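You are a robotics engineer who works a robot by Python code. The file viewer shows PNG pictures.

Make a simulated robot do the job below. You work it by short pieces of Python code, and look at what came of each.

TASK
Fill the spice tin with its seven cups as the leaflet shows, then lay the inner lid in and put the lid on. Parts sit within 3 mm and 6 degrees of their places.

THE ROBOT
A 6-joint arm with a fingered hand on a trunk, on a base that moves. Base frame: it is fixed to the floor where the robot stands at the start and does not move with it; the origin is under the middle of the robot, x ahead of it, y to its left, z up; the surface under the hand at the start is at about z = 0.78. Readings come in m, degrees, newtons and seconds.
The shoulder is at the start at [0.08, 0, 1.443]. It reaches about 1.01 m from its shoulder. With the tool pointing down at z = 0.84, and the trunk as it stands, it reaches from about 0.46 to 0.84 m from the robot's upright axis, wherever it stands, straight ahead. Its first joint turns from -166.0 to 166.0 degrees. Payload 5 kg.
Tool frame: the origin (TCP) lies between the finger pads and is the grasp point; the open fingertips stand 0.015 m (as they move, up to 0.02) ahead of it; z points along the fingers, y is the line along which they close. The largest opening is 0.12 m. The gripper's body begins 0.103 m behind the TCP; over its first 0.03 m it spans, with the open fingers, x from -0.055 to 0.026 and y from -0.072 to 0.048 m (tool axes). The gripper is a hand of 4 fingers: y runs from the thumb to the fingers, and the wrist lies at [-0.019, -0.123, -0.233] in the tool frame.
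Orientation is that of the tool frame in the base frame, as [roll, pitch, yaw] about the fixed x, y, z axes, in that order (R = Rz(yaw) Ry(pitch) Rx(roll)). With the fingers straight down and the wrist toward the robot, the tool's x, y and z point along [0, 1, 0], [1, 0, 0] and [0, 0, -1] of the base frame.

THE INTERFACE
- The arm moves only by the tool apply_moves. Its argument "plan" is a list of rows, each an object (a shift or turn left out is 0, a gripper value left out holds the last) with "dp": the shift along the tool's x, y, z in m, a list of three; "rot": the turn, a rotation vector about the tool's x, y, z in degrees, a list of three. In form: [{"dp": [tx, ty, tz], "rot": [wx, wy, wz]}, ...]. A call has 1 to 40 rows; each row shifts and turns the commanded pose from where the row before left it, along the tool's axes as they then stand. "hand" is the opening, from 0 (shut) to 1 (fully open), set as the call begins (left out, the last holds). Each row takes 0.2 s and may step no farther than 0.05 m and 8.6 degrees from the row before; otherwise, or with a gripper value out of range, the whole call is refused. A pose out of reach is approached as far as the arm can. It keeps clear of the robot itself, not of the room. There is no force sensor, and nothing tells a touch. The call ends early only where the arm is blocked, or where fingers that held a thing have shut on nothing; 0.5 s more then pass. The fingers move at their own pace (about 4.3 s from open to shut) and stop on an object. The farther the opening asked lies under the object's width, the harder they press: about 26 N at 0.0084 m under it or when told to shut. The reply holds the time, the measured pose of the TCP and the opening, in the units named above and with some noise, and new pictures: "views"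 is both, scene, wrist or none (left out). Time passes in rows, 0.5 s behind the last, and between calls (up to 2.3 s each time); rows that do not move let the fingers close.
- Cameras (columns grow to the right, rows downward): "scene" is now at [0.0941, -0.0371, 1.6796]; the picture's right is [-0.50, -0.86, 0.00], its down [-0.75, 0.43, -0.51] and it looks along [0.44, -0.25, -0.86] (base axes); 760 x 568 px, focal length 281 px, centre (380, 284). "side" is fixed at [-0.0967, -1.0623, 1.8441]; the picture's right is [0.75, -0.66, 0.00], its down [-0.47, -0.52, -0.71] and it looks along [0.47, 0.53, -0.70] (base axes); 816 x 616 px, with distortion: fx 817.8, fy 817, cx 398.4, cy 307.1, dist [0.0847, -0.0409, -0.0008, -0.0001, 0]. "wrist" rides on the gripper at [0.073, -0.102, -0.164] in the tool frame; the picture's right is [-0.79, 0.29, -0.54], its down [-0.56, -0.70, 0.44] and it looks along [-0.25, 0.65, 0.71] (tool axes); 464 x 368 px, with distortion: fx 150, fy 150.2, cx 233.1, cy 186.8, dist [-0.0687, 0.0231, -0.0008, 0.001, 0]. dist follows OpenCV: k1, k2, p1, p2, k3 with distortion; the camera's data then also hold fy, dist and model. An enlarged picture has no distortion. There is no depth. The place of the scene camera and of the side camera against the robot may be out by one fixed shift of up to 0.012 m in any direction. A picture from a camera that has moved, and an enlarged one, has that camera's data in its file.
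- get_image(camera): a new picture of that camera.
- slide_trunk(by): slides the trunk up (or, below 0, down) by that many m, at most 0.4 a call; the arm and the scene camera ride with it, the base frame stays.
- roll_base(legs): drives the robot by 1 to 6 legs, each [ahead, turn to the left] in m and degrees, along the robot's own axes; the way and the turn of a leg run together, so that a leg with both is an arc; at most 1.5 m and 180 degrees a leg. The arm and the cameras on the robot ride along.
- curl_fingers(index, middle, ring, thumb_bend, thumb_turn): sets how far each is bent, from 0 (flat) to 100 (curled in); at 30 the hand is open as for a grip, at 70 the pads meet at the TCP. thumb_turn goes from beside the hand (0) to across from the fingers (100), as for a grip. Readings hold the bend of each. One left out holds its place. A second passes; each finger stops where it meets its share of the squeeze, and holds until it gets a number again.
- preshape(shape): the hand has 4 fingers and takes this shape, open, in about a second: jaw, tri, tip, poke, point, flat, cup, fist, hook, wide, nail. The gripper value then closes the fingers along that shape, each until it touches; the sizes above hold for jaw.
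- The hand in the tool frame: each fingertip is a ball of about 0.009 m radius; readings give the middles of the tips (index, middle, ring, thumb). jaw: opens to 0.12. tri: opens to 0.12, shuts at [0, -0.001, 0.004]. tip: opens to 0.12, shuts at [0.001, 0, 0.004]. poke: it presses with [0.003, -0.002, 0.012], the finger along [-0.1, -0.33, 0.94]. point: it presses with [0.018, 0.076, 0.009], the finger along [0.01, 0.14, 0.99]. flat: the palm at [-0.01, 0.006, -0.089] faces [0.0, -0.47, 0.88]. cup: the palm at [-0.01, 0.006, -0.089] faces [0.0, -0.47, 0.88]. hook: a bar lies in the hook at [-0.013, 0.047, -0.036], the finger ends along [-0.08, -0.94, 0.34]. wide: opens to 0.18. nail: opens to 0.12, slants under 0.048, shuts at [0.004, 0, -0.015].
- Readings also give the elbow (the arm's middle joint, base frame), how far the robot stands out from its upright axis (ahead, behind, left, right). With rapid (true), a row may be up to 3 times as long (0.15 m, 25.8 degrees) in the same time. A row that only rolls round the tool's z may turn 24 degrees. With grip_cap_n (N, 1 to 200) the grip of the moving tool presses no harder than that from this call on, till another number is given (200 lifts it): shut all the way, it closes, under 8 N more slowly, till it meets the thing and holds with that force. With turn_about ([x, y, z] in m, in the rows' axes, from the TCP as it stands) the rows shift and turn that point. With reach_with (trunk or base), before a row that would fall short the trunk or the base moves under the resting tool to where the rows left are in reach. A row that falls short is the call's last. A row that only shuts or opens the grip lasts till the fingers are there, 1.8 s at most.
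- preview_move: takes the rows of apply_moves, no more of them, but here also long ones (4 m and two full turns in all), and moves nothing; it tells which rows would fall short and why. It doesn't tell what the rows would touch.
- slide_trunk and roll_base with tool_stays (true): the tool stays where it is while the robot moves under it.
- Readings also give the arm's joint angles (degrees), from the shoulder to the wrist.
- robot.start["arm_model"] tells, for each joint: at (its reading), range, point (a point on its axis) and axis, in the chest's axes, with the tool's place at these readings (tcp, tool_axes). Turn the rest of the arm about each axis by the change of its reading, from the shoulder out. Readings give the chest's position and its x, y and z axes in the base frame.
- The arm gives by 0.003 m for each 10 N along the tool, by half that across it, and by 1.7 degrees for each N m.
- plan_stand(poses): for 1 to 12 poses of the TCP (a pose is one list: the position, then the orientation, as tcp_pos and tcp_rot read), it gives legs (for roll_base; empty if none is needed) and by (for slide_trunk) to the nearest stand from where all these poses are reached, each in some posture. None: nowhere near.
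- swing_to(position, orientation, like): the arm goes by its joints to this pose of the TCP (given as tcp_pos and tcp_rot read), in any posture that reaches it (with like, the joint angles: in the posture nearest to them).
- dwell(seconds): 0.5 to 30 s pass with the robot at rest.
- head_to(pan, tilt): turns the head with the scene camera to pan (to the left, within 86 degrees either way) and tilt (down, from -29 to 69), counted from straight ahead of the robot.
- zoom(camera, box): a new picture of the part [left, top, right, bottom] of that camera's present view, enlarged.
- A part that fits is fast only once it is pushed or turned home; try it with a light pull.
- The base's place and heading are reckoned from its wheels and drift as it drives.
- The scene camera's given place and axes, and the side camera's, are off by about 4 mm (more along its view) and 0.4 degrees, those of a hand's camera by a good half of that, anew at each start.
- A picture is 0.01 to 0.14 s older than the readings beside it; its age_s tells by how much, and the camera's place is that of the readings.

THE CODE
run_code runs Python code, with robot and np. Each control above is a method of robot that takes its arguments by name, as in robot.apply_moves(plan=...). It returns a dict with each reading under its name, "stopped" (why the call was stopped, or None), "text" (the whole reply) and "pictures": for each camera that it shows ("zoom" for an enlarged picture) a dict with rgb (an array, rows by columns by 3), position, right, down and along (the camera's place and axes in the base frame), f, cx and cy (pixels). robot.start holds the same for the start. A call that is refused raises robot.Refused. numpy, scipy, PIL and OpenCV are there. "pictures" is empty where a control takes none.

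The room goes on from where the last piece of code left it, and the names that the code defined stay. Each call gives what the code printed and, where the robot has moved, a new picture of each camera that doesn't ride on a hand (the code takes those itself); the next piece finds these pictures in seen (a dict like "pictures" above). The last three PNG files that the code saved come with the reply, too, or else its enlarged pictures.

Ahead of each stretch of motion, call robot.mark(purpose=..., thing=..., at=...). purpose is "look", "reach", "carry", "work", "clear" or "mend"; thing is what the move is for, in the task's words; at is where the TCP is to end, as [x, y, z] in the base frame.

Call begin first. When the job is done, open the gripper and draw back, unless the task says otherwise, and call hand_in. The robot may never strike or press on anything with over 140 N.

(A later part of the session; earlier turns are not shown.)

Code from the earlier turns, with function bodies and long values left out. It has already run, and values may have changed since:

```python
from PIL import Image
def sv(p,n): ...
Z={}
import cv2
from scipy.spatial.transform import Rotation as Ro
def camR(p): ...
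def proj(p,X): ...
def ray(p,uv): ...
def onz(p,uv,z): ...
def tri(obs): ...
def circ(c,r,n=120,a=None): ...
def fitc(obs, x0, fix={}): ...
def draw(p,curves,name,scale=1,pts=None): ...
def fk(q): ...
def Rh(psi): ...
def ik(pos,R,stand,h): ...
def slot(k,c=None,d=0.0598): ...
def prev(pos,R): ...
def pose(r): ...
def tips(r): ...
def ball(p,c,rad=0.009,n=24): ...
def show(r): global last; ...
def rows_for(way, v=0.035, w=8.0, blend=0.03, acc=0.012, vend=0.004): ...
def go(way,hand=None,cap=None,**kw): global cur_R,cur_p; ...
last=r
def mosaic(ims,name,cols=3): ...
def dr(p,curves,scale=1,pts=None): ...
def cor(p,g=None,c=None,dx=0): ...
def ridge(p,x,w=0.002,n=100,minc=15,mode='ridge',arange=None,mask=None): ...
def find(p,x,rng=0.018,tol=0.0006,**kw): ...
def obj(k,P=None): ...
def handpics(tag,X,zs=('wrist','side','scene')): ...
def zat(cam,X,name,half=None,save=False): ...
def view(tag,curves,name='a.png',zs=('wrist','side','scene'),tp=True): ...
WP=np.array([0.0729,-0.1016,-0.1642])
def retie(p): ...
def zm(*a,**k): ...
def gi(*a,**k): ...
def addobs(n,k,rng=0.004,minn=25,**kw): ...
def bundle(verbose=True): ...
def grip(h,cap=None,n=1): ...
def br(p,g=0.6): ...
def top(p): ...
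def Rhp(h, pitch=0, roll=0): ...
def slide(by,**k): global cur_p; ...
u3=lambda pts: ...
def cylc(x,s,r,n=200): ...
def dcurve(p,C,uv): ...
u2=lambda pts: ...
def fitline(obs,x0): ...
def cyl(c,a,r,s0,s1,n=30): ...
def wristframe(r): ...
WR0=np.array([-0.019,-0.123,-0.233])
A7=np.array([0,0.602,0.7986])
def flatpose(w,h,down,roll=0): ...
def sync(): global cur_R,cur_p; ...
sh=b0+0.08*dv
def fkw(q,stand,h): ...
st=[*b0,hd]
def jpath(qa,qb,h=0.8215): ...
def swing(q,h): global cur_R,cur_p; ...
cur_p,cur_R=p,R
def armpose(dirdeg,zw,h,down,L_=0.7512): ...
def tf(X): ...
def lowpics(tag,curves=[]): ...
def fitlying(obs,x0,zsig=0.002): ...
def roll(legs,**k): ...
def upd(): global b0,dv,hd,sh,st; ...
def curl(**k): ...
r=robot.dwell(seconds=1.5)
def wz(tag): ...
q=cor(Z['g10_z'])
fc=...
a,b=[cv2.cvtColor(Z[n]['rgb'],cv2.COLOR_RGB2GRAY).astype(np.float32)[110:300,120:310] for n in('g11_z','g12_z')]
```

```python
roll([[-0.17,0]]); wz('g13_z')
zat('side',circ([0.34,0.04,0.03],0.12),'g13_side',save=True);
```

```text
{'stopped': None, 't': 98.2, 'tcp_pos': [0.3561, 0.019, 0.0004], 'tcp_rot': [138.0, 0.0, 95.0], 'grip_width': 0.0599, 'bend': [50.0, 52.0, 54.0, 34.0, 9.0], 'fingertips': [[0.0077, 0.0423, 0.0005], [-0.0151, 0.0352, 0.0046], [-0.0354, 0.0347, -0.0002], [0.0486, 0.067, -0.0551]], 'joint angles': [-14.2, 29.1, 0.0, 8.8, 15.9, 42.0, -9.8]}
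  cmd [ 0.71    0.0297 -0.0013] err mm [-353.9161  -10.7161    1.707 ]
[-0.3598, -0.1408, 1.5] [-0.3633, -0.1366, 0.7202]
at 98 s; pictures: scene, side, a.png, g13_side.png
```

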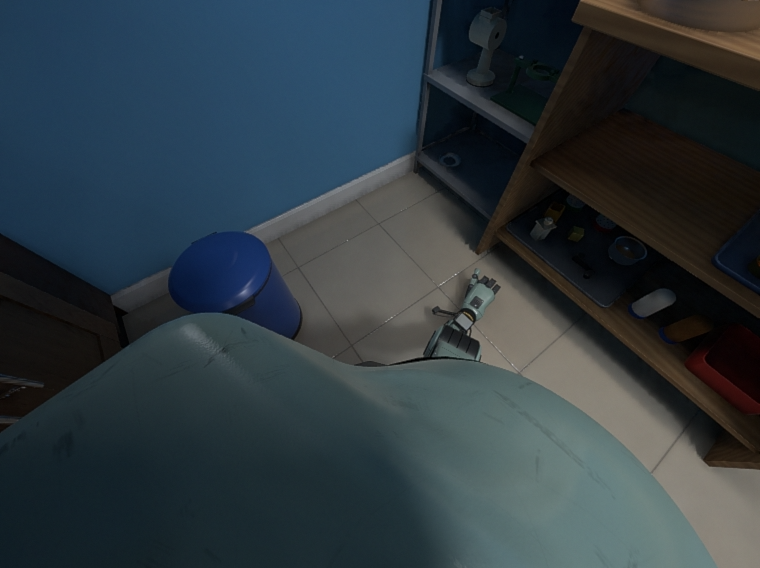

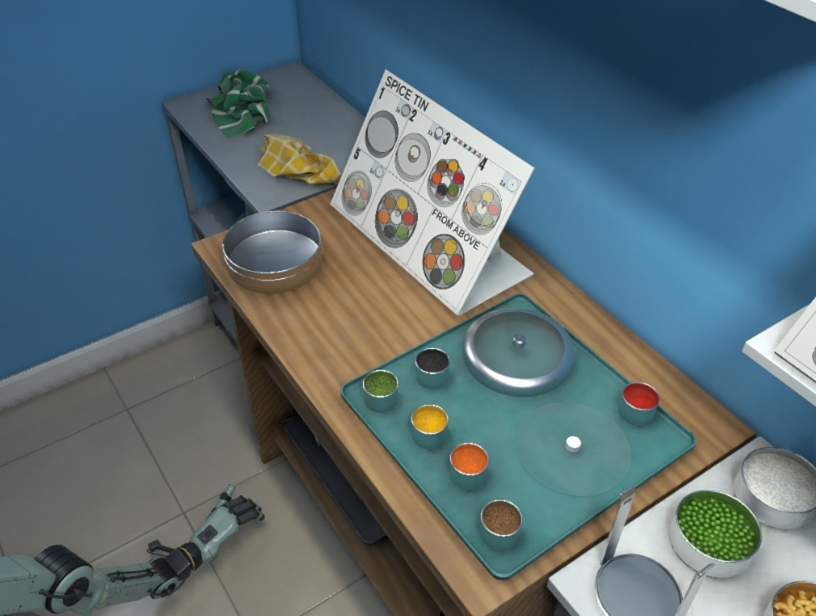

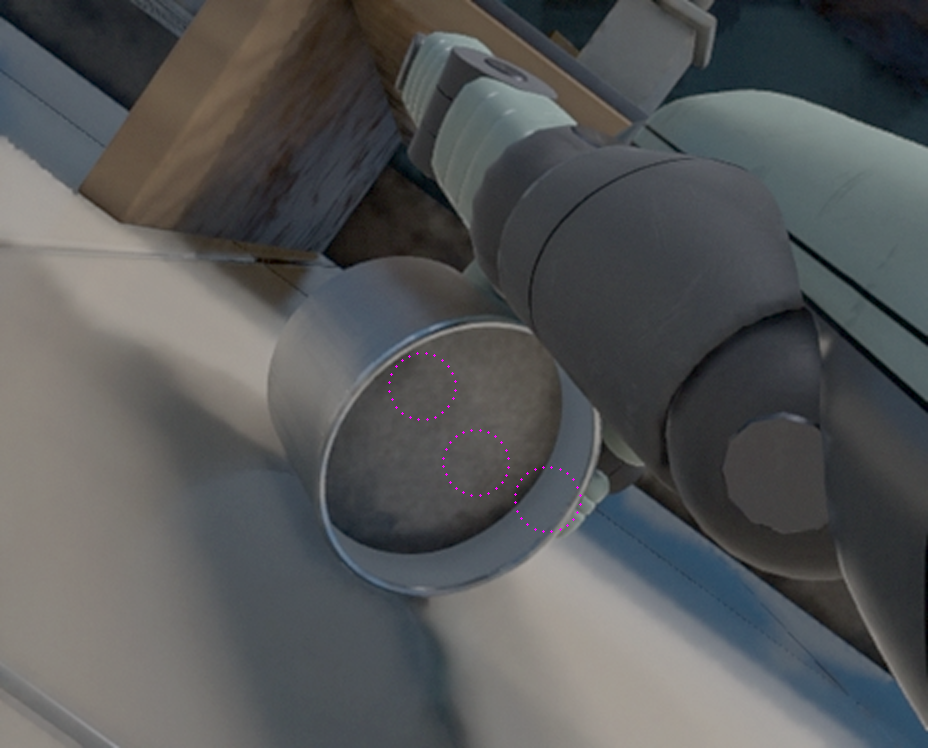

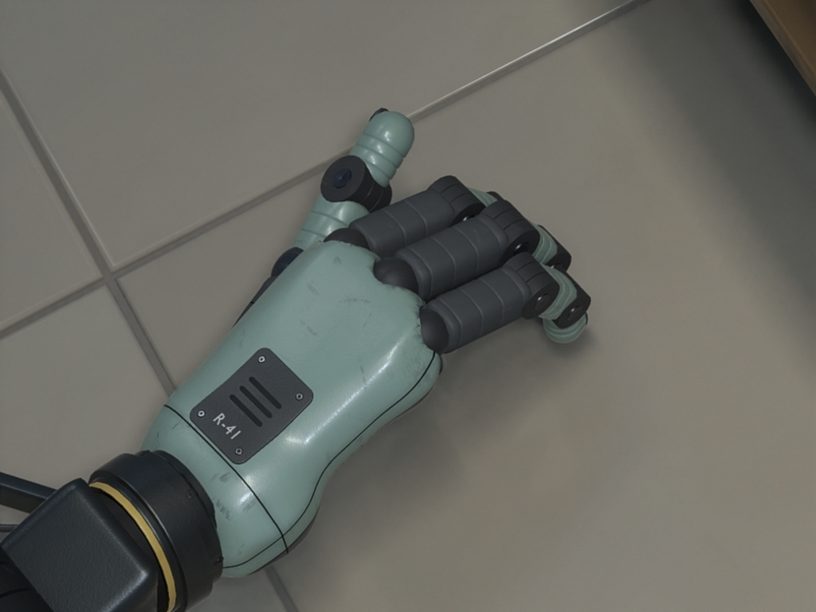

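```python
robot.mark(purpose='mend',thing='white cup',at=[0.356,0.02,0.15])
curl(index=28,middle=28,ring=28)
r=robot.slide_trunk(by=0.15); show(r); sync(); upd()
show(robot.preshape(shape='tri'))
X=circ([0.345,0.035,0.03],0.06)
handpics('g14',X); view('g14',[])
```

```text
{'stopped': None, 't': 99.6, 'tcp_pos': [0.3562, 0.0197, 0.0023], 'tcp_rot': [138.0, -0.1, 95.0], 'grip_width': 0.0628, 'bend': [50.0, 31.0, 33.0, 33.0, 15.0], 'fingertips': [[0.0075, 0.0401, 0.0028], [-0.0145, 0.0675, 0.0065], [-0.0349, 0.065, -0.0003], [0.0486, 0.067, -0.0551]], 'joint angles': [-14.2, 29.1, 0.0, 8.8, 15.9, 42.0, -9.8]}
  cmd [ 0.71    0.0297 -0.0013] err mm [-353.8161  -10.0161    3.607 ]
[[-0.1191  0.0159  0.0271]
 [-0.0923 -0.001   0.0426]
 [-0.0944 -0.0223  0.046 ]
 [-0.1459  0.0522  0.0882]]
{'stopped': None, 't': 102.1, 'tcp_pos': [0.3572, 0.0184, 0.1493], 'tcp_rot': [138.0, -0.2, 95.3], 'grip_width': 0.0602, 'bend': [38.0, 28.0, 28.0, 33.0, 15.0], 'fingertips': [[0.0085, 0.0558, 0.0046], [-0.0136, 0.0727, 0.0052], [-0.0352, 0.0734, 0.0003], [0.0486, 0.067, -0.0551]], 'joint angles': [-14.1, 29.1, 0.0, 8.8, 15.9, 42.0, -9.8]}
  cmd [ 0.71    0.0297 -0.0013] err mm [-352.8161  -11.3161  150.607 ]
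sync [-1.0243  0.55    1.1004]
{'stopped': None, 't': 103.0, 'tcp_pos': [0.3572, 0.0184, 0.1494], 'tcp_rot': [138.0, 0.0, 95.0], 'grip_width': 0.1153, 'bend': [31.0, 30.0, 92.0, 32.0, 91.0], 'fingertips': [[0.0112, 0.0664, 0.0053], [-0.0109, 0.069, 0.0049], [-0.0328, -0.0094, -0.059], [0.0121, -0.0614, 0.005]], 'joint angles': [-14.1, 29.1, 0.0, 8.8, 15.9, 42.0, -9.8]}
  cmd [0.3562 0.0189 0.1504] err mm [ 1.0243 -0.55   -1.0004]
at 103 s; pictures: scene, side, a.png
```

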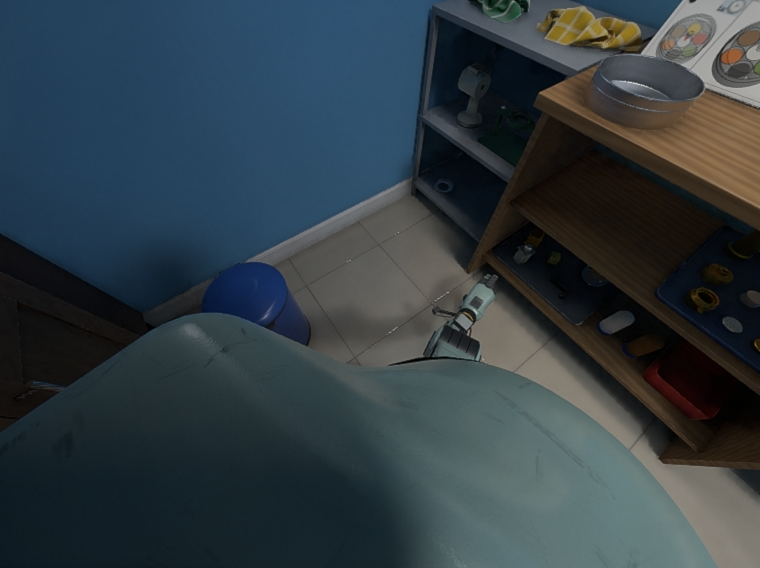

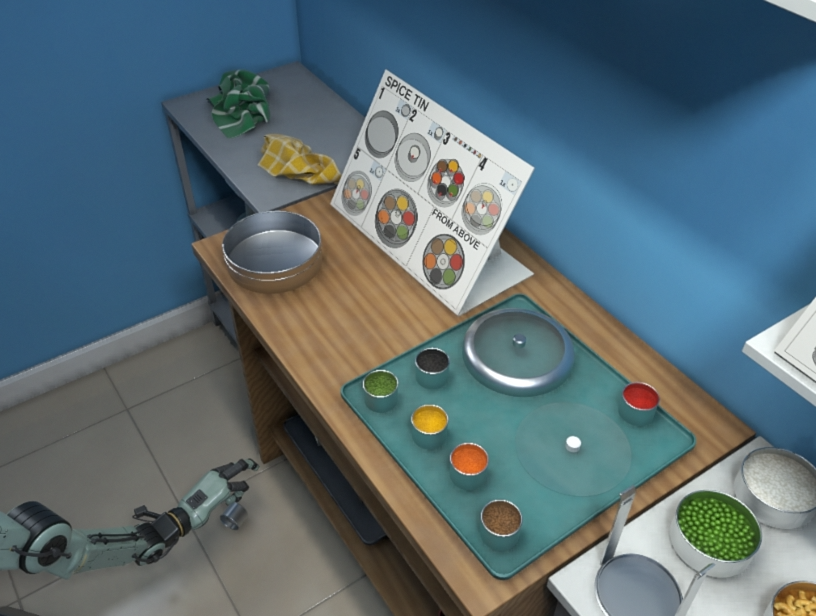

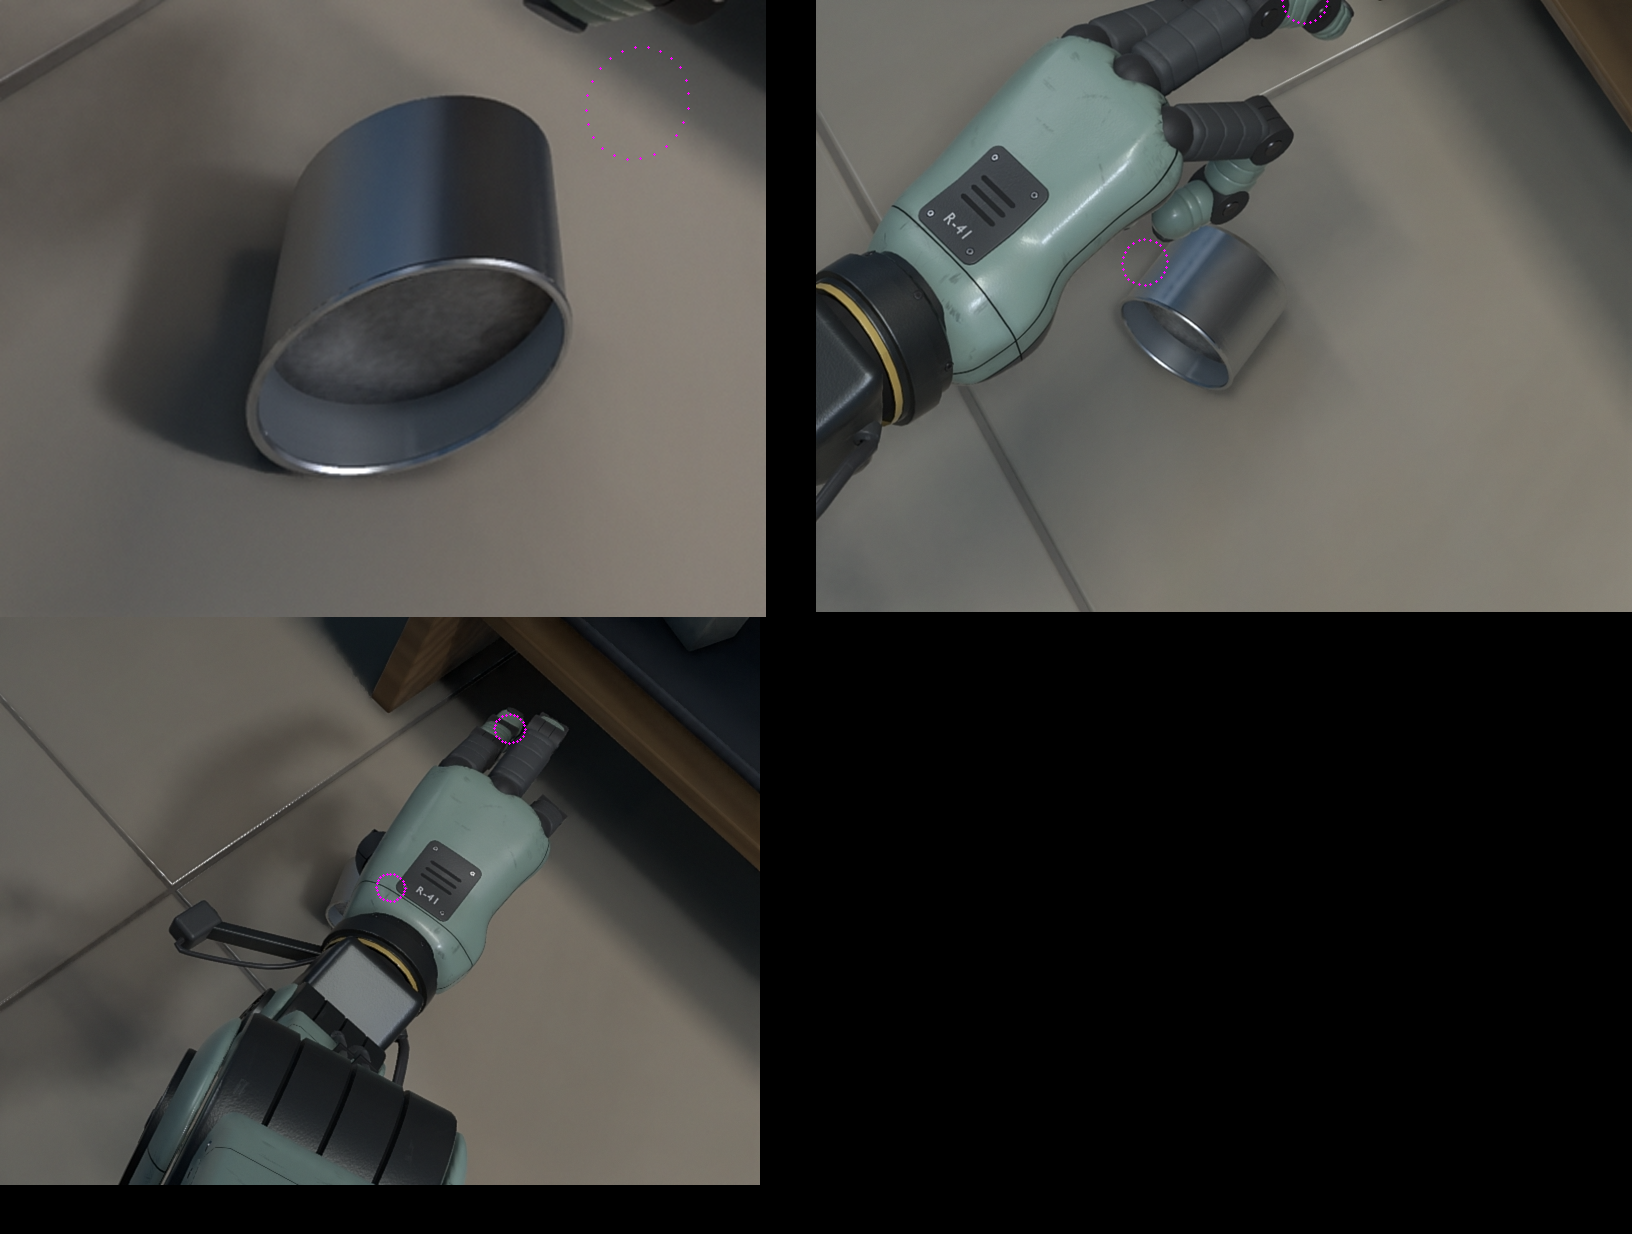

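```python
u165=lambda pts:(np.array(pts,float)+0.5)/1.65-0.5
q=cor(Z['g14_wrist'])
fc=fitlying([(q,u165([(252,410),(268,358),(320,306),(390,274),(460,262),(530,273),(568,315),(552,368),(500,418),(430,455),(350,470),(285,458)]),u165([(296,185),(330,141),(390,107),(450,95),(505,101),(540,128)]))],np.array([0.345,0.035,-2.9,0.028]),zsig=0.001)
p=zm('wrist',[100,200,260,327],'g14b',False); p2=zm('wrist',[100,200,260,327],'g14c',False); print(np.abs(p['rgb'].astype(int)-p2['rgb']).mean())
ax=np.array([np.cos(fc[2]),np.sin(fc[2]),0]) # toward the mouth
def slant(a,deg):
    # a: cup axis (toward the mouth); tool z leans 'deg' from -a; y horizontal
    y=np.cross(-ax,[0,0,1.]); z=Ro.from_rotvec(-y*np.radians(deg)).apply(-a); return np.c_[np.cross(y,z),y,z]
cc=np.array([fc[0],fc[1],0.028])
for deg in (35,45):
  R1=slant(ax,deg); R2=slant(np.array([0,0,1.]),deg); print(R1,R2)
  for R in (R1,R2):
    print('a7',R@A7,'wrist',cc+R@WR0,'cam',cc+R@WP)
print(st,last['chest position'])
```

```text
[ 0.3433  0.0335 -2.7971  0.0262] -160.26410302826736 table frame [[-0.1631  0.0143  0.0262]] 9.313233277361238
4.4683005255393695
[[ 0.5399  0.3377  0.771 ]
 [ 0.1937 -0.9413  0.2766]
 [ 0.8192  0.     -0.5736]] [[ 0.771   0.3377 -0.5399]
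 [ 0.2766 -0.9413 -0.1937]
 [-0.5736  0.     -0.8192]]
a7 [ 0.819  -0.3457 -0.4581] wrist [0.1118 0.0811 0.1461] cam [0.2217 0.0978 0.1819]
a7 [-0.2279 -0.7213 -0.6542] wrist [0.4129 0.1891 0.2298] cam [0.4538 0.1811 0.1207]
[[ 0.6656  0.3377  0.6656]
 [ 0.2388 -0.9413  0.2388]
 [ 0.7071  0.     -0.7071]] [[ 0.6656  0.3377 -0.6656]
 [ 0.2388 -0.9413 -0.2388]
 [-0.7071  0.     -0.7071]]
a7 [ 0.7348 -0.3759 -0.5647] wrist [0.134  0.0891 0.1793] cam [0.2482 0.1073 0.1957]
a7 [-0.3282 -0.7573 -0.5647] wrist [0.4442 0.2003 0.2062] cam [0.4668 0.1857 0.0926]
[np.float64(-0.3629), np.float64(-0.1374), np.float64(1.7707612491050755)] [-0.3629, -0.1374, 0.8687]
at 103 s; pictures: 473_zoom.png, 474_zoom.png
```

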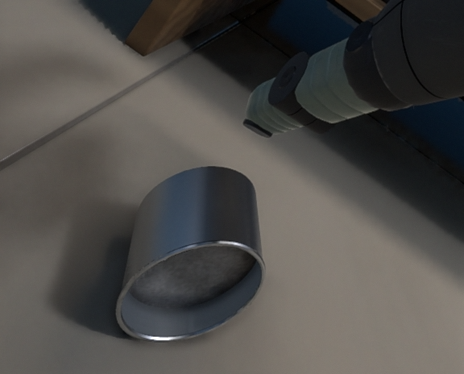

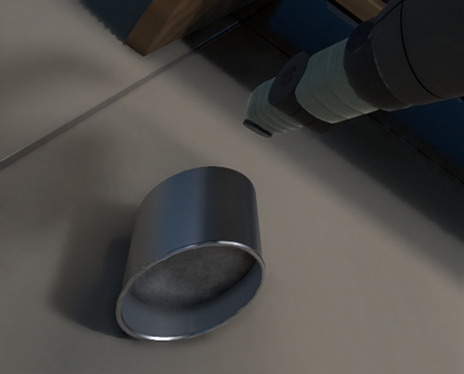

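```python
R1=slant(ax,42); R2=slant(np.array([0,0,1.]),42)
h1=np.arctan2(*(R1@A7)[[1,0]]); h2=np.arctan2(*(R2@A7)[[1,0]]); R2=Ro.from_euler('z',h1-h2+np.radians(15)).as_matrix()@R2
cin=np.array([0,-0.0015,0.0045]); g1=cc-R1@cin; g2=np.array([cc[0],cc[1],0.021])-R2@cin
for h in (0.74,0.75):
  for p,R in [(g1,R1),(g1+[0,0,0.02],R1),(g2+[0,0,0.025],R2),(g2,R2)]:
    q,e,P=ik(p,R,st,h); rr=np.linalg.norm(P[5][:2]-sh); f=P[5]-P[3]; al=np.arctan2(np.linalg.norm(f[:2]),-f[2]); print(h,q.round(0),round(e,1),P[5],round(rr,3),'margin',round((rr-0.17)*np.cos(al)+(P[5][2]-0.296)*np.sin(al)-0.085,3))
hz=last['chest position'][2]; drop=hz-0.748
q,e,P=ik(g1+[0,0,drop],R1,st,hz); print(q,e)
print(robot.preview_move(plan=rows_for([(g1+[0,0,drop],R1)],v=0.025,acc=0.008)[0])['text'])
ft=np.array(last['fingertips']); jpath(np.array(last['joint angles']),q,hz)
```

```text
0.74 [-26.  22.   0.  38. -73. -46. 164.] 0.0 [0.1238 0.0837 0.1725] 0.462 margin -0.01
0.74 [-26.  19.   0.  47. -67. -48. 156.] 0.0 [0.1238 0.0837 0.1925] 0.462 margin -0.025
0.74 [-25.  23.   0.  49. -54. -38.  16.] 0.0 [0.1648 0.095  0.2355] 0.503 margin 0.001
0.74 [-25.  26.   0.  39. -62. -34.  26.] 0.0 [0.1648 0.095  0.2105] 0.503 margin 0.018
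0.75 [-26.  24.   0.  32. -76. -45. 169.] 0.0 [0.1238 0.0837 0.1725] 0.462 margin 0.01
0.75 [-26.  20.   0.  43. -70. -47. 160.] 0.0 [0.1238 0.0837 0.1925] 0.462 margin -0.01
0.75 [-25.  24.   0.  45. -57. -36.  19.] 0.0 [0.1648 0.095  0.2355] 0.503 margin 0.015
0.75 [-25.  28.   0.  33. -67. -33.  31.] 0.0 [0.1648 0.095  0.2105] 0.503 margin 0.038
[-26.4831  23.5377   0.      33.3931 -75.5194 -44.8734 167.7857] 2.7376017289608816e-13
every row is in reach
fingertips at the last pose, as now bent (base frame): [[0.374, -0.028, 0.156], [0.361, -0.035, 0.14], [0.276, 0.018, 0.167], [0.331, 0.093, 0.156]]
[-14.  29.   0.   9.  16.  42. -10.] tcp [0.356 0.019 0.149] wrist [ 0.112 -0.023  0.24 ] tips minz 0.104 maxx 0.411 down 11.0
[-16.  28.   0.  12.   4.  31.  12.] tcp [0.335 0.08  0.128] wrist [ 0.116 -0.01   0.245] tips minz 0.094 maxx 0.398 down 18.6
[-17.  28.   0.  15.  -7.  20.  35.] tcp [0.309 0.119 0.107] wrist [0.119 0.003 0.25 ] tips minz 0.087 maxx 0.377 down 27.2
[-19.  27.   0.  18. -18.   9.  57.] tcp [0.287 0.137 0.088] wrist [0.122 0.017 0.256] tips minz 0.082 maxx 0.355 down 35.9
[-20.  26.   0.  21. -30.  -1.  79.] tcp [0.275 0.136 0.073] wrist [0.124 0.03  0.263] tips minz 0.061 maxx 0.342 down 43.8
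[-22.  26.   0.  24. -41. -12. 101.] tcp [0.276 0.12  0.066] wrist [0.125 0.044 0.27 ] tips minz 0.048 maxx 0.34 down 48.8
[-23.  25.   0.  27. -53. -23. 123.] tcp [0.291 0.093 0.074] wrist [0.126 0.057 0.277] tips minz 0.056 maxx 0.348 down 48.8
[-25.  24.   0.  30. -64. -34. 146.] tcp [0.315 0.061 0.101] wrist [0.125 0.07  0.285] tips minz 0.087 maxx 0.362 down 42.8
[-26.  24.   0.  33. -76. -45. 168.] tcp [0.341 0.031 0.152] wrist [0.124 0.084 0.293] tips minz 0.14 maxx 0.374 down 32.3
at 103 s; pictures: scene, side
```

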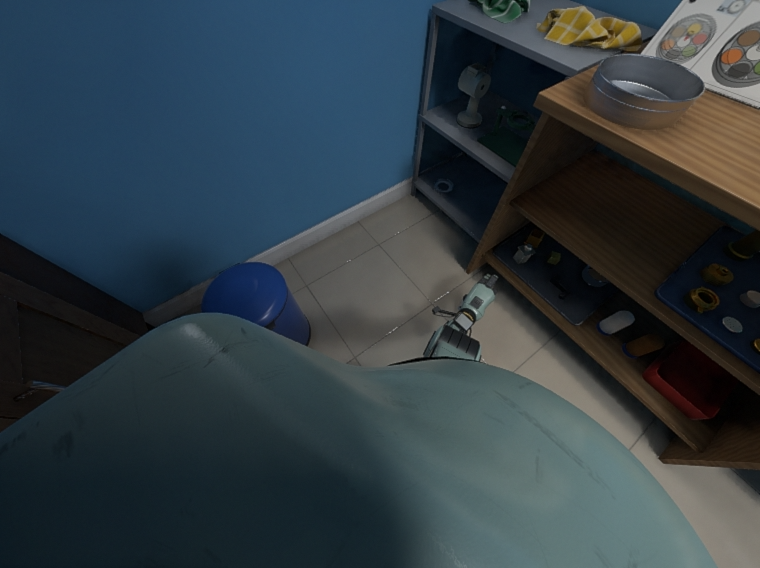

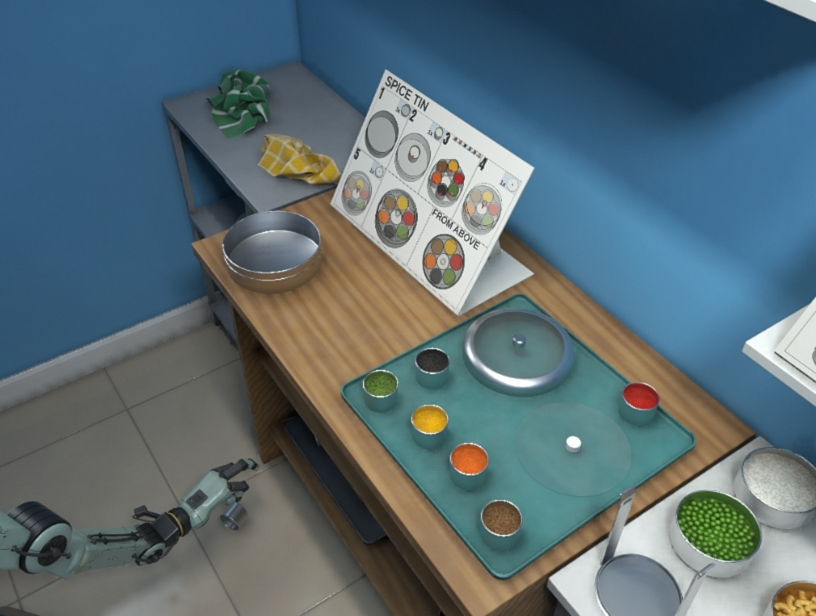

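```python
robot.mark(purpose='mend',thing='white cup',at=g1.tolist())
drop=hz-0.753
go([(g1+[0,0,drop],R1)],v=0.025,acc=0.008,hand=0.72)
def slide(by):
    global cur_p
    r=robot.slide_trunk(by=float(by)); show(r); print(r['chest position'],r['trunk travel left (down, up)'],[l for l in r['text'].split('\n') if 'out of reach' in l]); R_=cur_R; sync(); globals()['cur_R']=R_
slide(-(drop-0.035))
X=np.vstack([circ(cc,0.04)]+[circ(t,0.015) for t in tips(last)[[0,1,3]]]); handpics('g15',X)
def view(tag,curves,name='a.png',zs=('wrist','side','scene'),tp=(0,1,3),g=0.75):
    ims=[]
    for cam in zs:
        q=dict(cor(Z[tag+'_'+cam])); q['rgb']=br(q,g); ims.append(dr(q,curves+[ball(q,t) for t in tips(q['r'])[list(tp)]],1.65 if cam=='wrist' else 1))
    mosaic(ims,name,2)
view('g15',[cylc(fc,0.021,0.028,30),cylc(fc,-0.0205,0.028,30)])
```

```text
14 rows
{'stopped': None, 't': 106.3, 'tcp_pos': [0.3413, 0.0323, 0.1481], 'tcp_rot': [179.7, -47.9, 19.8], 'grip_width': 0.088, 'bend': [41.0, 41.0, 95.0, 40.0, 99.0], 'fingertips': [[0.0112, 0.0519, 0.0056], [-0.0113, 0.052, 0.0051], [-0.0326, -0.0074, -0.066], [-0.0004, -0.0522, 0.0037]], 'joint angles': [-26.7, 25.5, 0.0, 28.5, 101.7, 44.7, -8.1]}
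  cmd [0.3406 0.0309 0.1467] err mm [0.6726 1.3753 1.3889]
{'stopped': None, 't': 107.8, 'tcp_pos': [0.3418, 0.0321, 0.067], 'tcp_rot': [179.6, -47.9, 19.9], 'grip_width': 0.088, 'bend': [41.0, 41.0, 95.0, 40.0, 99.0], 'fingertips': [[0.0112, 0.0519, 0.0056], [-0.0113, 0.052, 0.0051], [-0.0326, -0.0074, -0.066], [-0.0004, -0.0522, 0.0037]], 'joint angles': [-26.7, 25.5, 0.0, 28.6, 101.8, 44.8, -8.3]}
  cmd [0.3406 0.0309 0.1467] err mm [  1.1726   1.1753 -79.7111]
[-0.3627, -0.1365, 0.7894] [-0.069, 0.771] []
sync [-1.0188  0.3945 -0.5603]
at 108 s; pictures: scene, side, a.png
```

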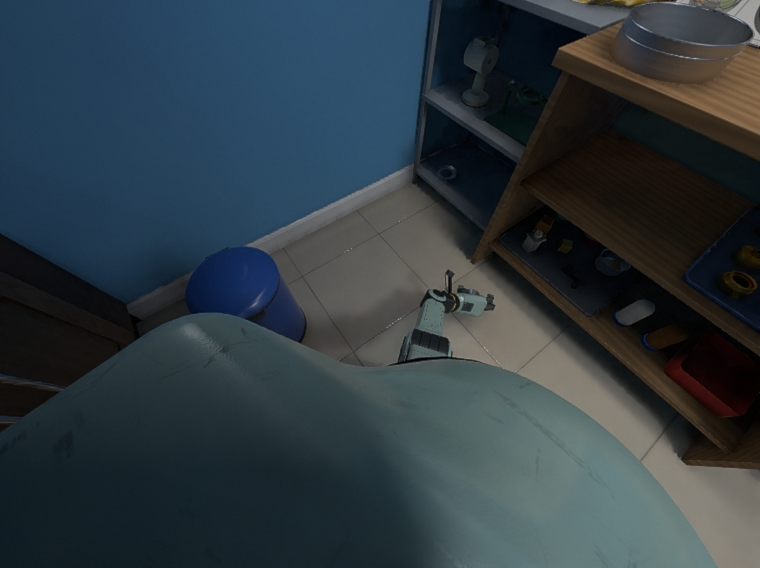

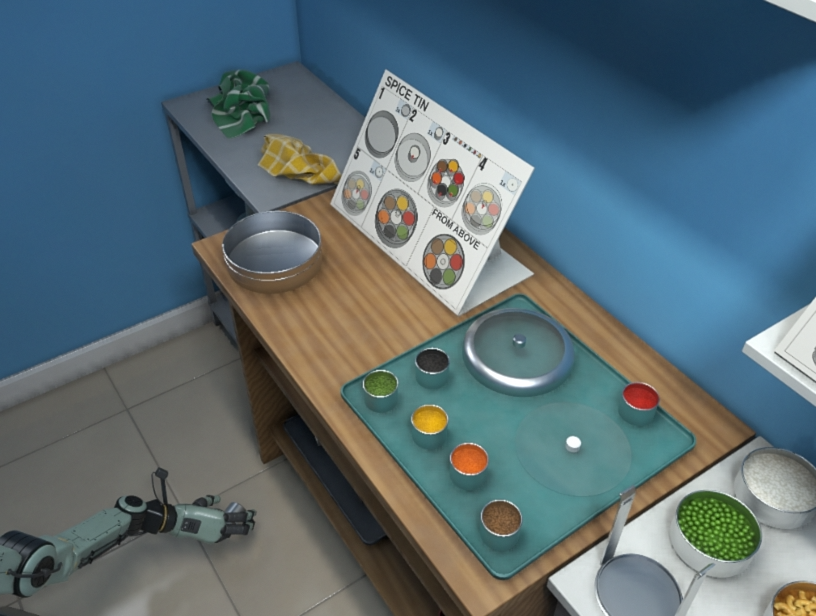

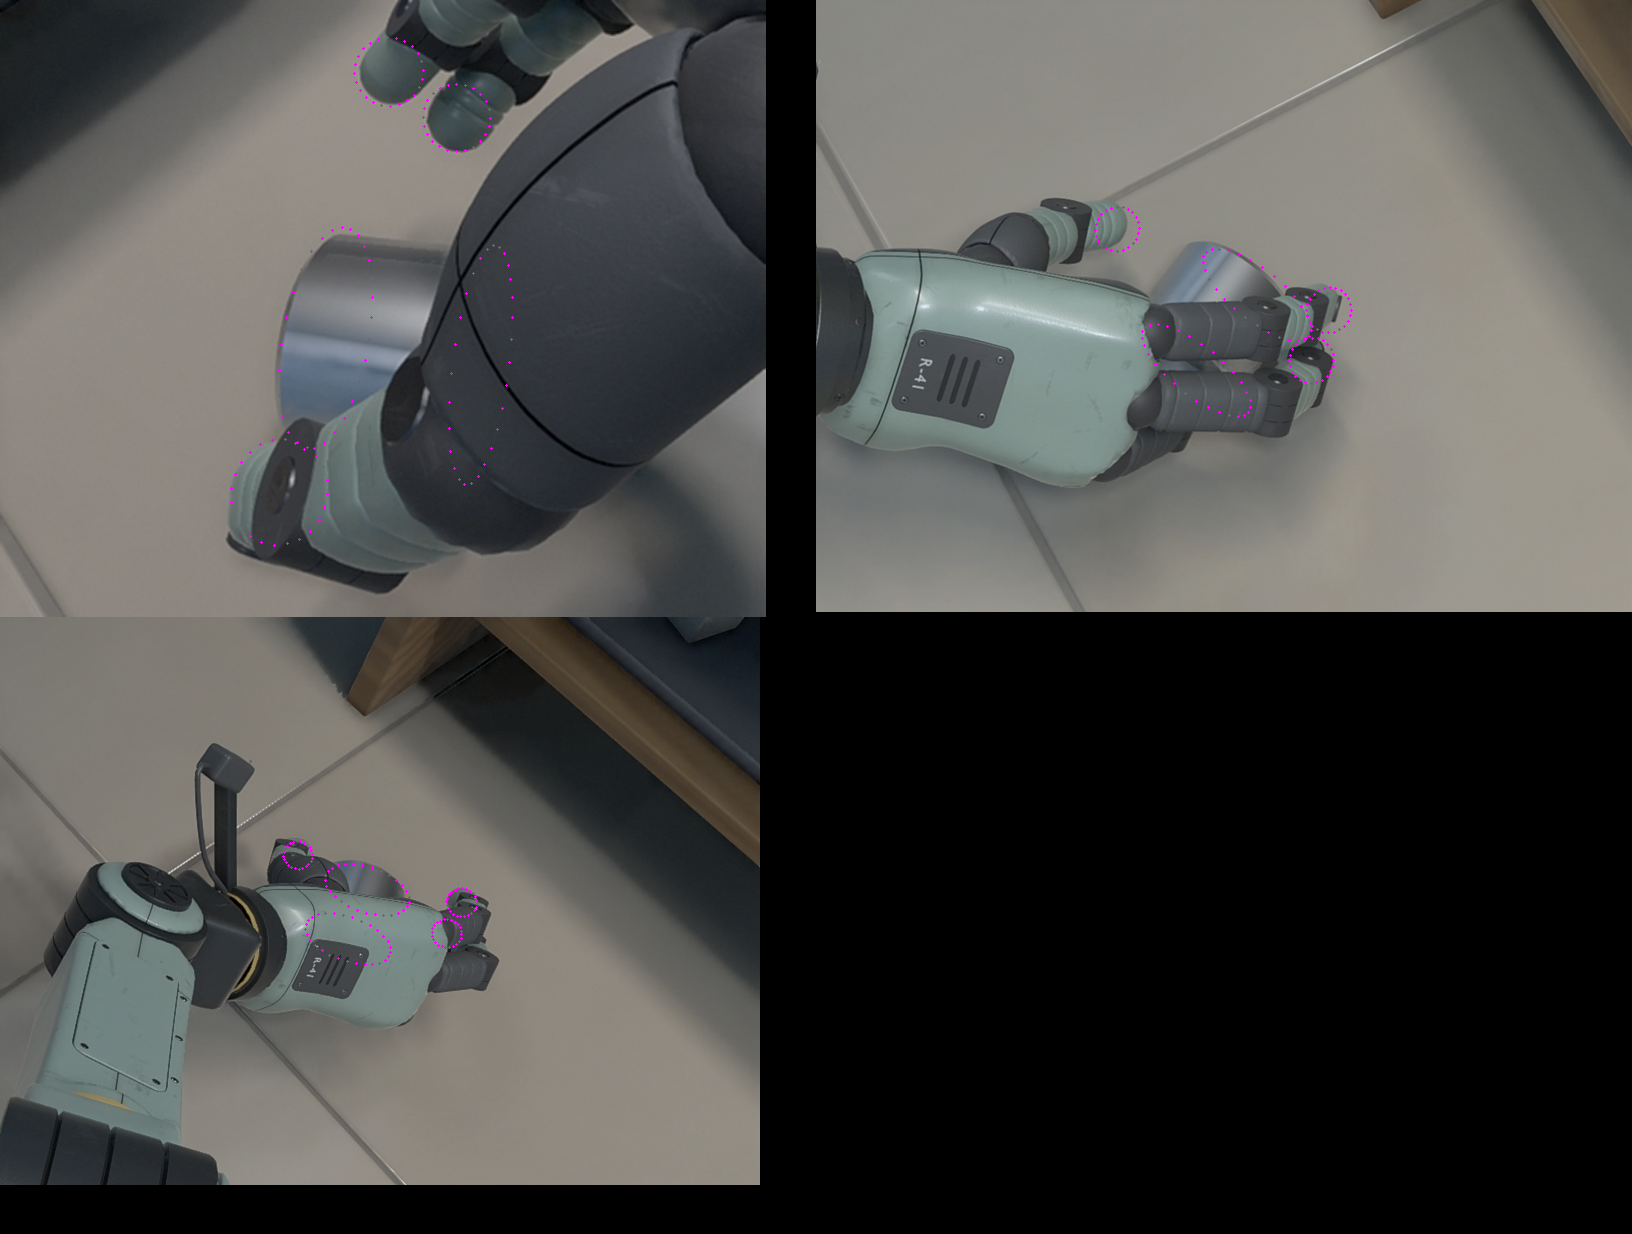

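```python
slide(-0.036)
grip(0,12)
grip(0)
handpics('g16',X); view('g16',[cylc(fc,0.021,0.028,30),cylc(fc,-0.0205,0.028,30)]); print(tips(last))
```

```text
{'stopped': None, 't': 109.0, 'tcp_pos': [0.3402, 0.0308, 0.0316], 'tcp_rot': [179.6, -47.9, 19.9], 'grip_width': 0.088, 'bend': [41.0, 41.0, 95.0, 40.0, 99.0], 'fingertips': [[0.0112, 0.0519, 0.0056], [-0.0113, 0.052, 0.0051], [-0.0326, -0.0074, -0.066], [-0.0004, -0.0522, 0.0037]], 'joint angles': [-26.8, 25.4, 0.0, 28.8, 101.8, 44.8, -8.3]}
  cmd [0.3408 0.0325 0.0664] err mm [ -0.5812  -1.6945 -34.8397]
[-0.3633, -0.1367, 0.7541] [-0.033, 0.807] []
sync [ 0.5812  1.6945 -1.1603]
{'stopped': None, 't': 111.5, 'tcp_pos': [0.3402, 0.0326, 0.0303], 'tcp_rot': [179.6, -47.9, 19.9], 'grip_width': 0.0483, 'bend': [55.0, 56.0, 98.0, 54.0, 100.0], 'fingertips': [[0.0106, 0.0307, 0.0051], [-0.011, 0.0299, 0.0051], [-0.0321, -0.0082, -0.0706], [-0.0001, -0.0394, 0.0037]], 'joint angles': [-26.7, 25.7, 0.0, 28.1, 101.4, 44.7, -7.8]}
  cmd [0.3408 0.0325 0.0304] err mm [-0.5812  0.1055 -0.1397]
{'stopped': None, 't': 112.0, 'tcp_pos': [0.3402, 0.0326, 0.0303], 'tcp_rot': [179.6, -47.9, 19.9], 'grip_width': 0.0485, 'bend': [55.0, 56.0, 100.0, 54.0, 100.0], 'fingertips': [[0.0106, 0.0307, 0.0051], [-0.011, 0.0299, 0.0051], [-0.0323, -0.0069, -0.0757], [-0.0001, -0.0394, 0.0037]], 'joint angles': [-26.7, 25.7, 0.0, 28.1, 101.4, 44.7, -7.8]}
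  cmd [0.3408 0.0325 0.0304] err mm [-0.5812  0.1055 -0.1397]
[[0.3608 0.0074 0.0349]
 [0.3469 0.0032 0.0189]
 [0.2645 0.0131 0.0571]
 [0.3295 0.0706 0.0276]]
at 112 s; pictures: scene, side, a.png
```

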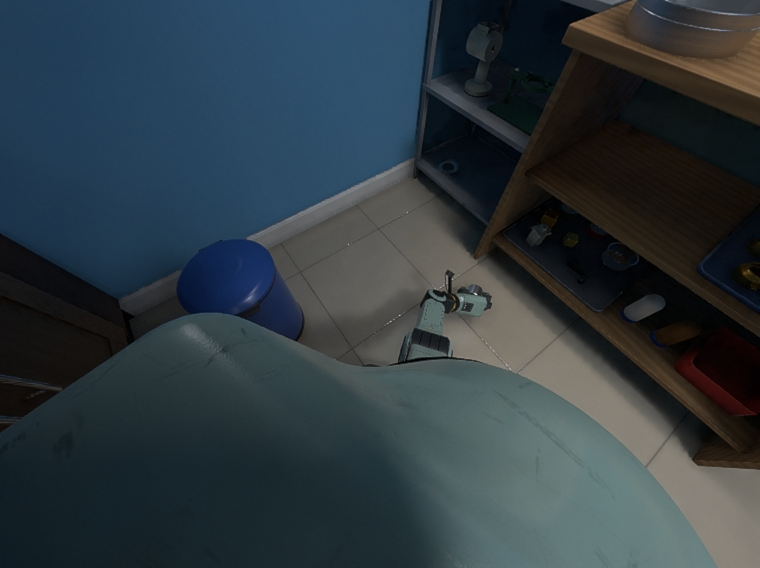

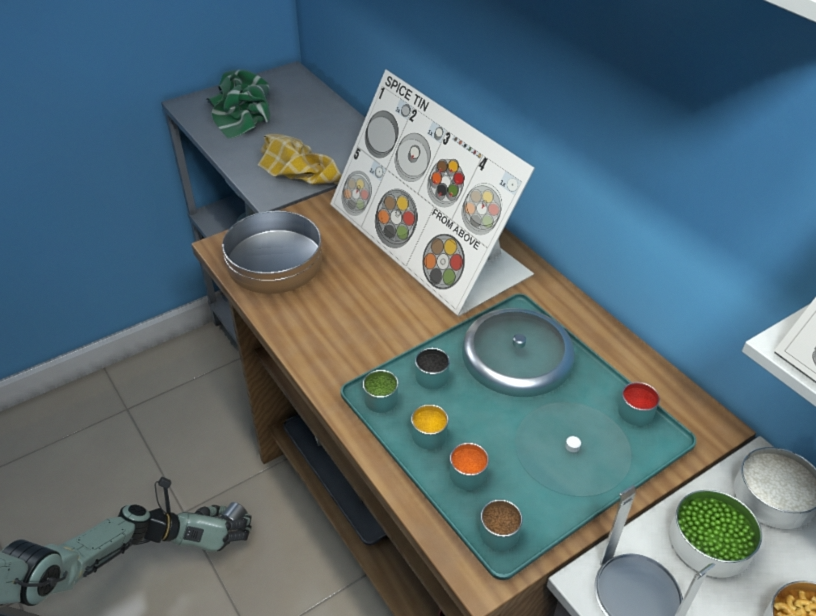

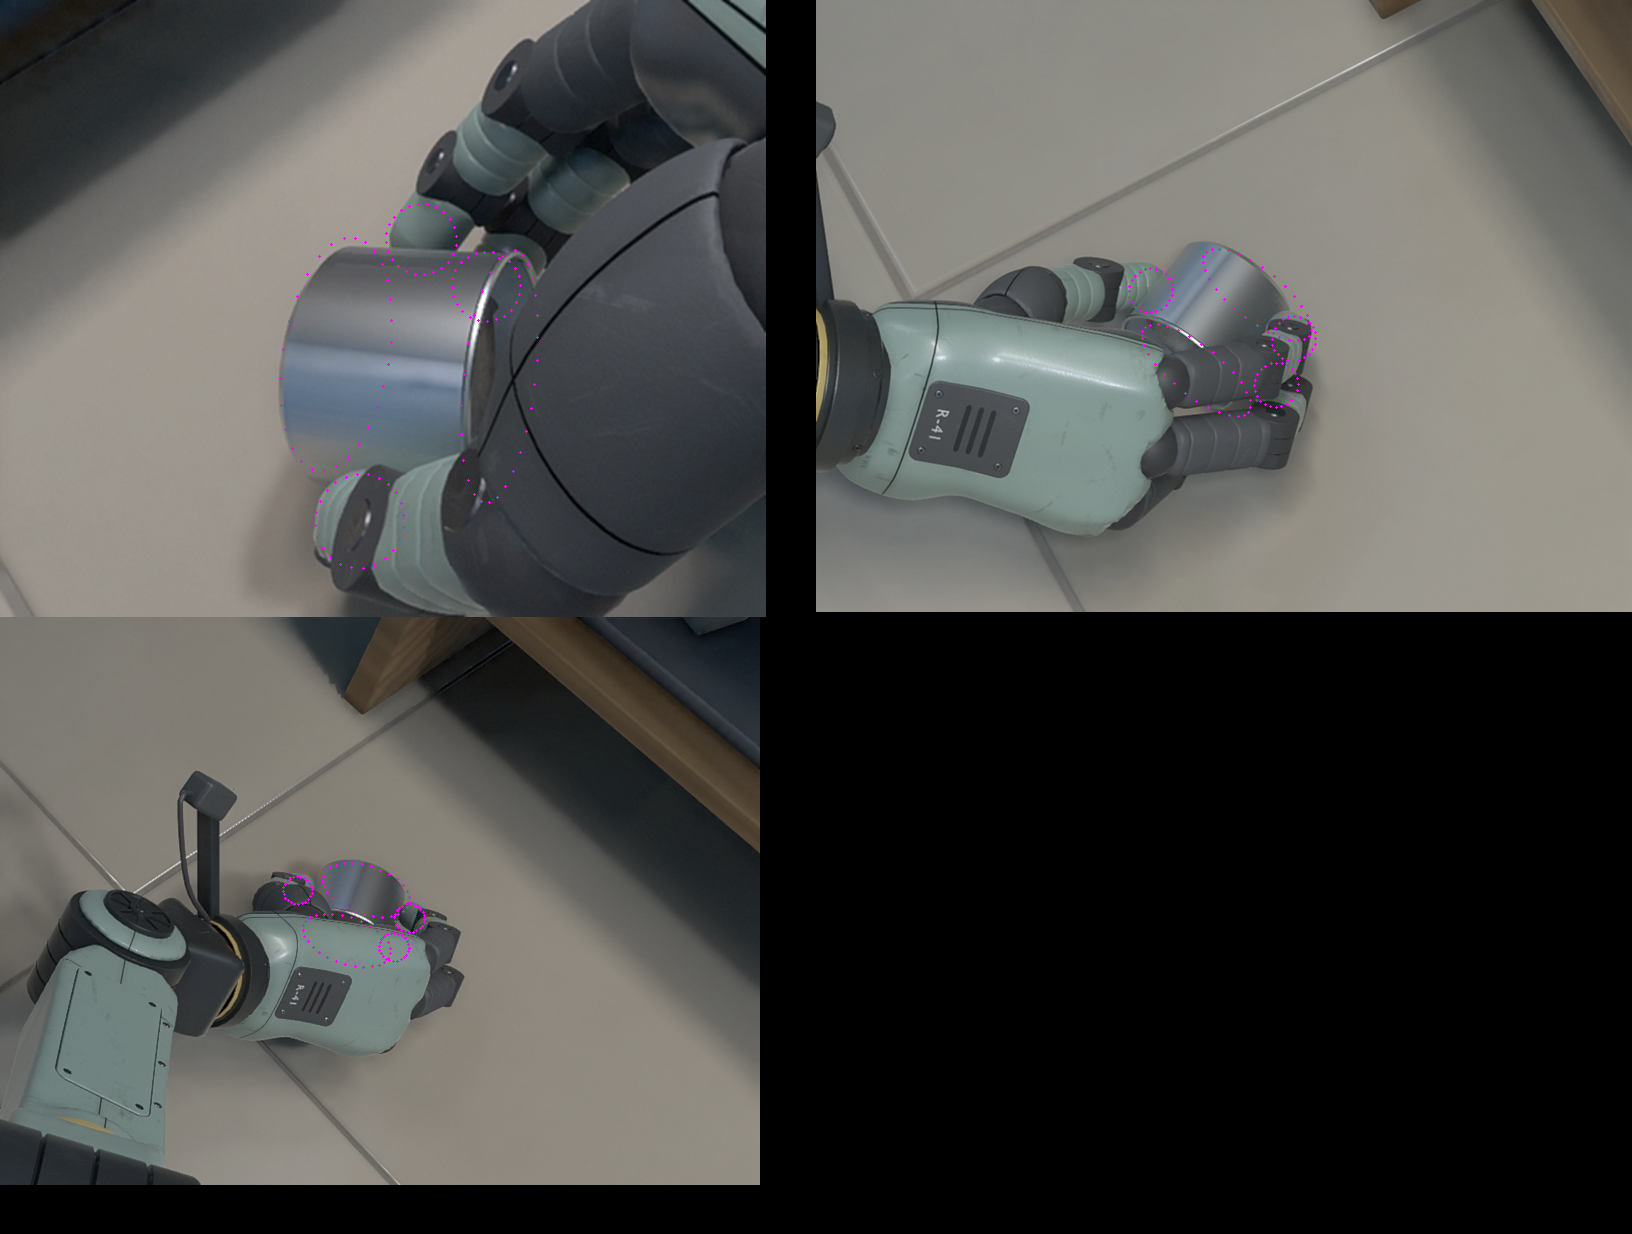

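```python
HB=[185,175,295,262]
def hp(tag): return zm('wrist',HB,tag,False)
hp('k0')
slide(0.015); hp('k1')
r=robot.dwell(seconds=1); show(r); hp('k2')
def strip(tags,name='a.png',cols=3,sc=1.4):
    ims=[]
    for t in tags:
        im=cv2.resize(br(Z[t],0.75),None,fx=sc,fy=sc,interpolation=cv2.INTER_CUBIC).copy()
        for v in range(0,im.shape[1],70): im[::3,v]=(255,255,0)
        for v in range(0,im.shape[0],70): im[v,::3]=(255,255,0)
        ims.append(im)
    mosaic(ims,name,cols)
strip(['k0','k1','k2'])
```

```text
{'stopped': None, 't': 112.8, 'tcp_pos': [0.3405, 0.0314, 0.0451], 'tcp_rot': [179.6, -47.9, 19.9], 'grip_width': 0.0485, 'bend': [55.0, 56.0, 100.0, 54.0, 100.0], 'fingertips': [[0.0106, 0.0307, 0.0051], [-0.011, 0.0299, 0.0051], [-0.0333, -0.005, -0.0783], [-0.0001, -0.0394, 0.0037]], 'joint angles': [-26.7, 25.5, 0.0, 28.6, 101.8, 44.7, -8.3]}
  cmd [0.3408 0.0325 0.0304] err mm [-0.2812 -1.0945 14.6603]
[-0.3621, -0.1365, 0.7683] [-0.048, 0.792] []
sync [0.4885 0.0538 0.3571]
{'stopped': None, 't': 113.8, 'tcp_pos': [0.3405, 0.0314, 0.0452], 'tcp_rot': [179.6, -47.9, 19.9], 'grip_width': 0.0485, 'bend': [55.0, 56.0, 100.0, 54.0, 100.0], 'fingertips': [[0.0106, 0.0307, 0.0051], [-0.011, 0.0299, 0.0051], [-0.0333, -0.005, -0.0783], [-0.0001, -0.0394, 0.0037]], 'joint angles': [-26.7, 25.4, 0.0, 28.8, 101.8, 44.7, -8.4]}
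  cmd [0.341  0.0315 0.0455] err mm [-0.4885 -0.0538 -0.2571]
at 114 s; pictures: scene, side, a.png
```

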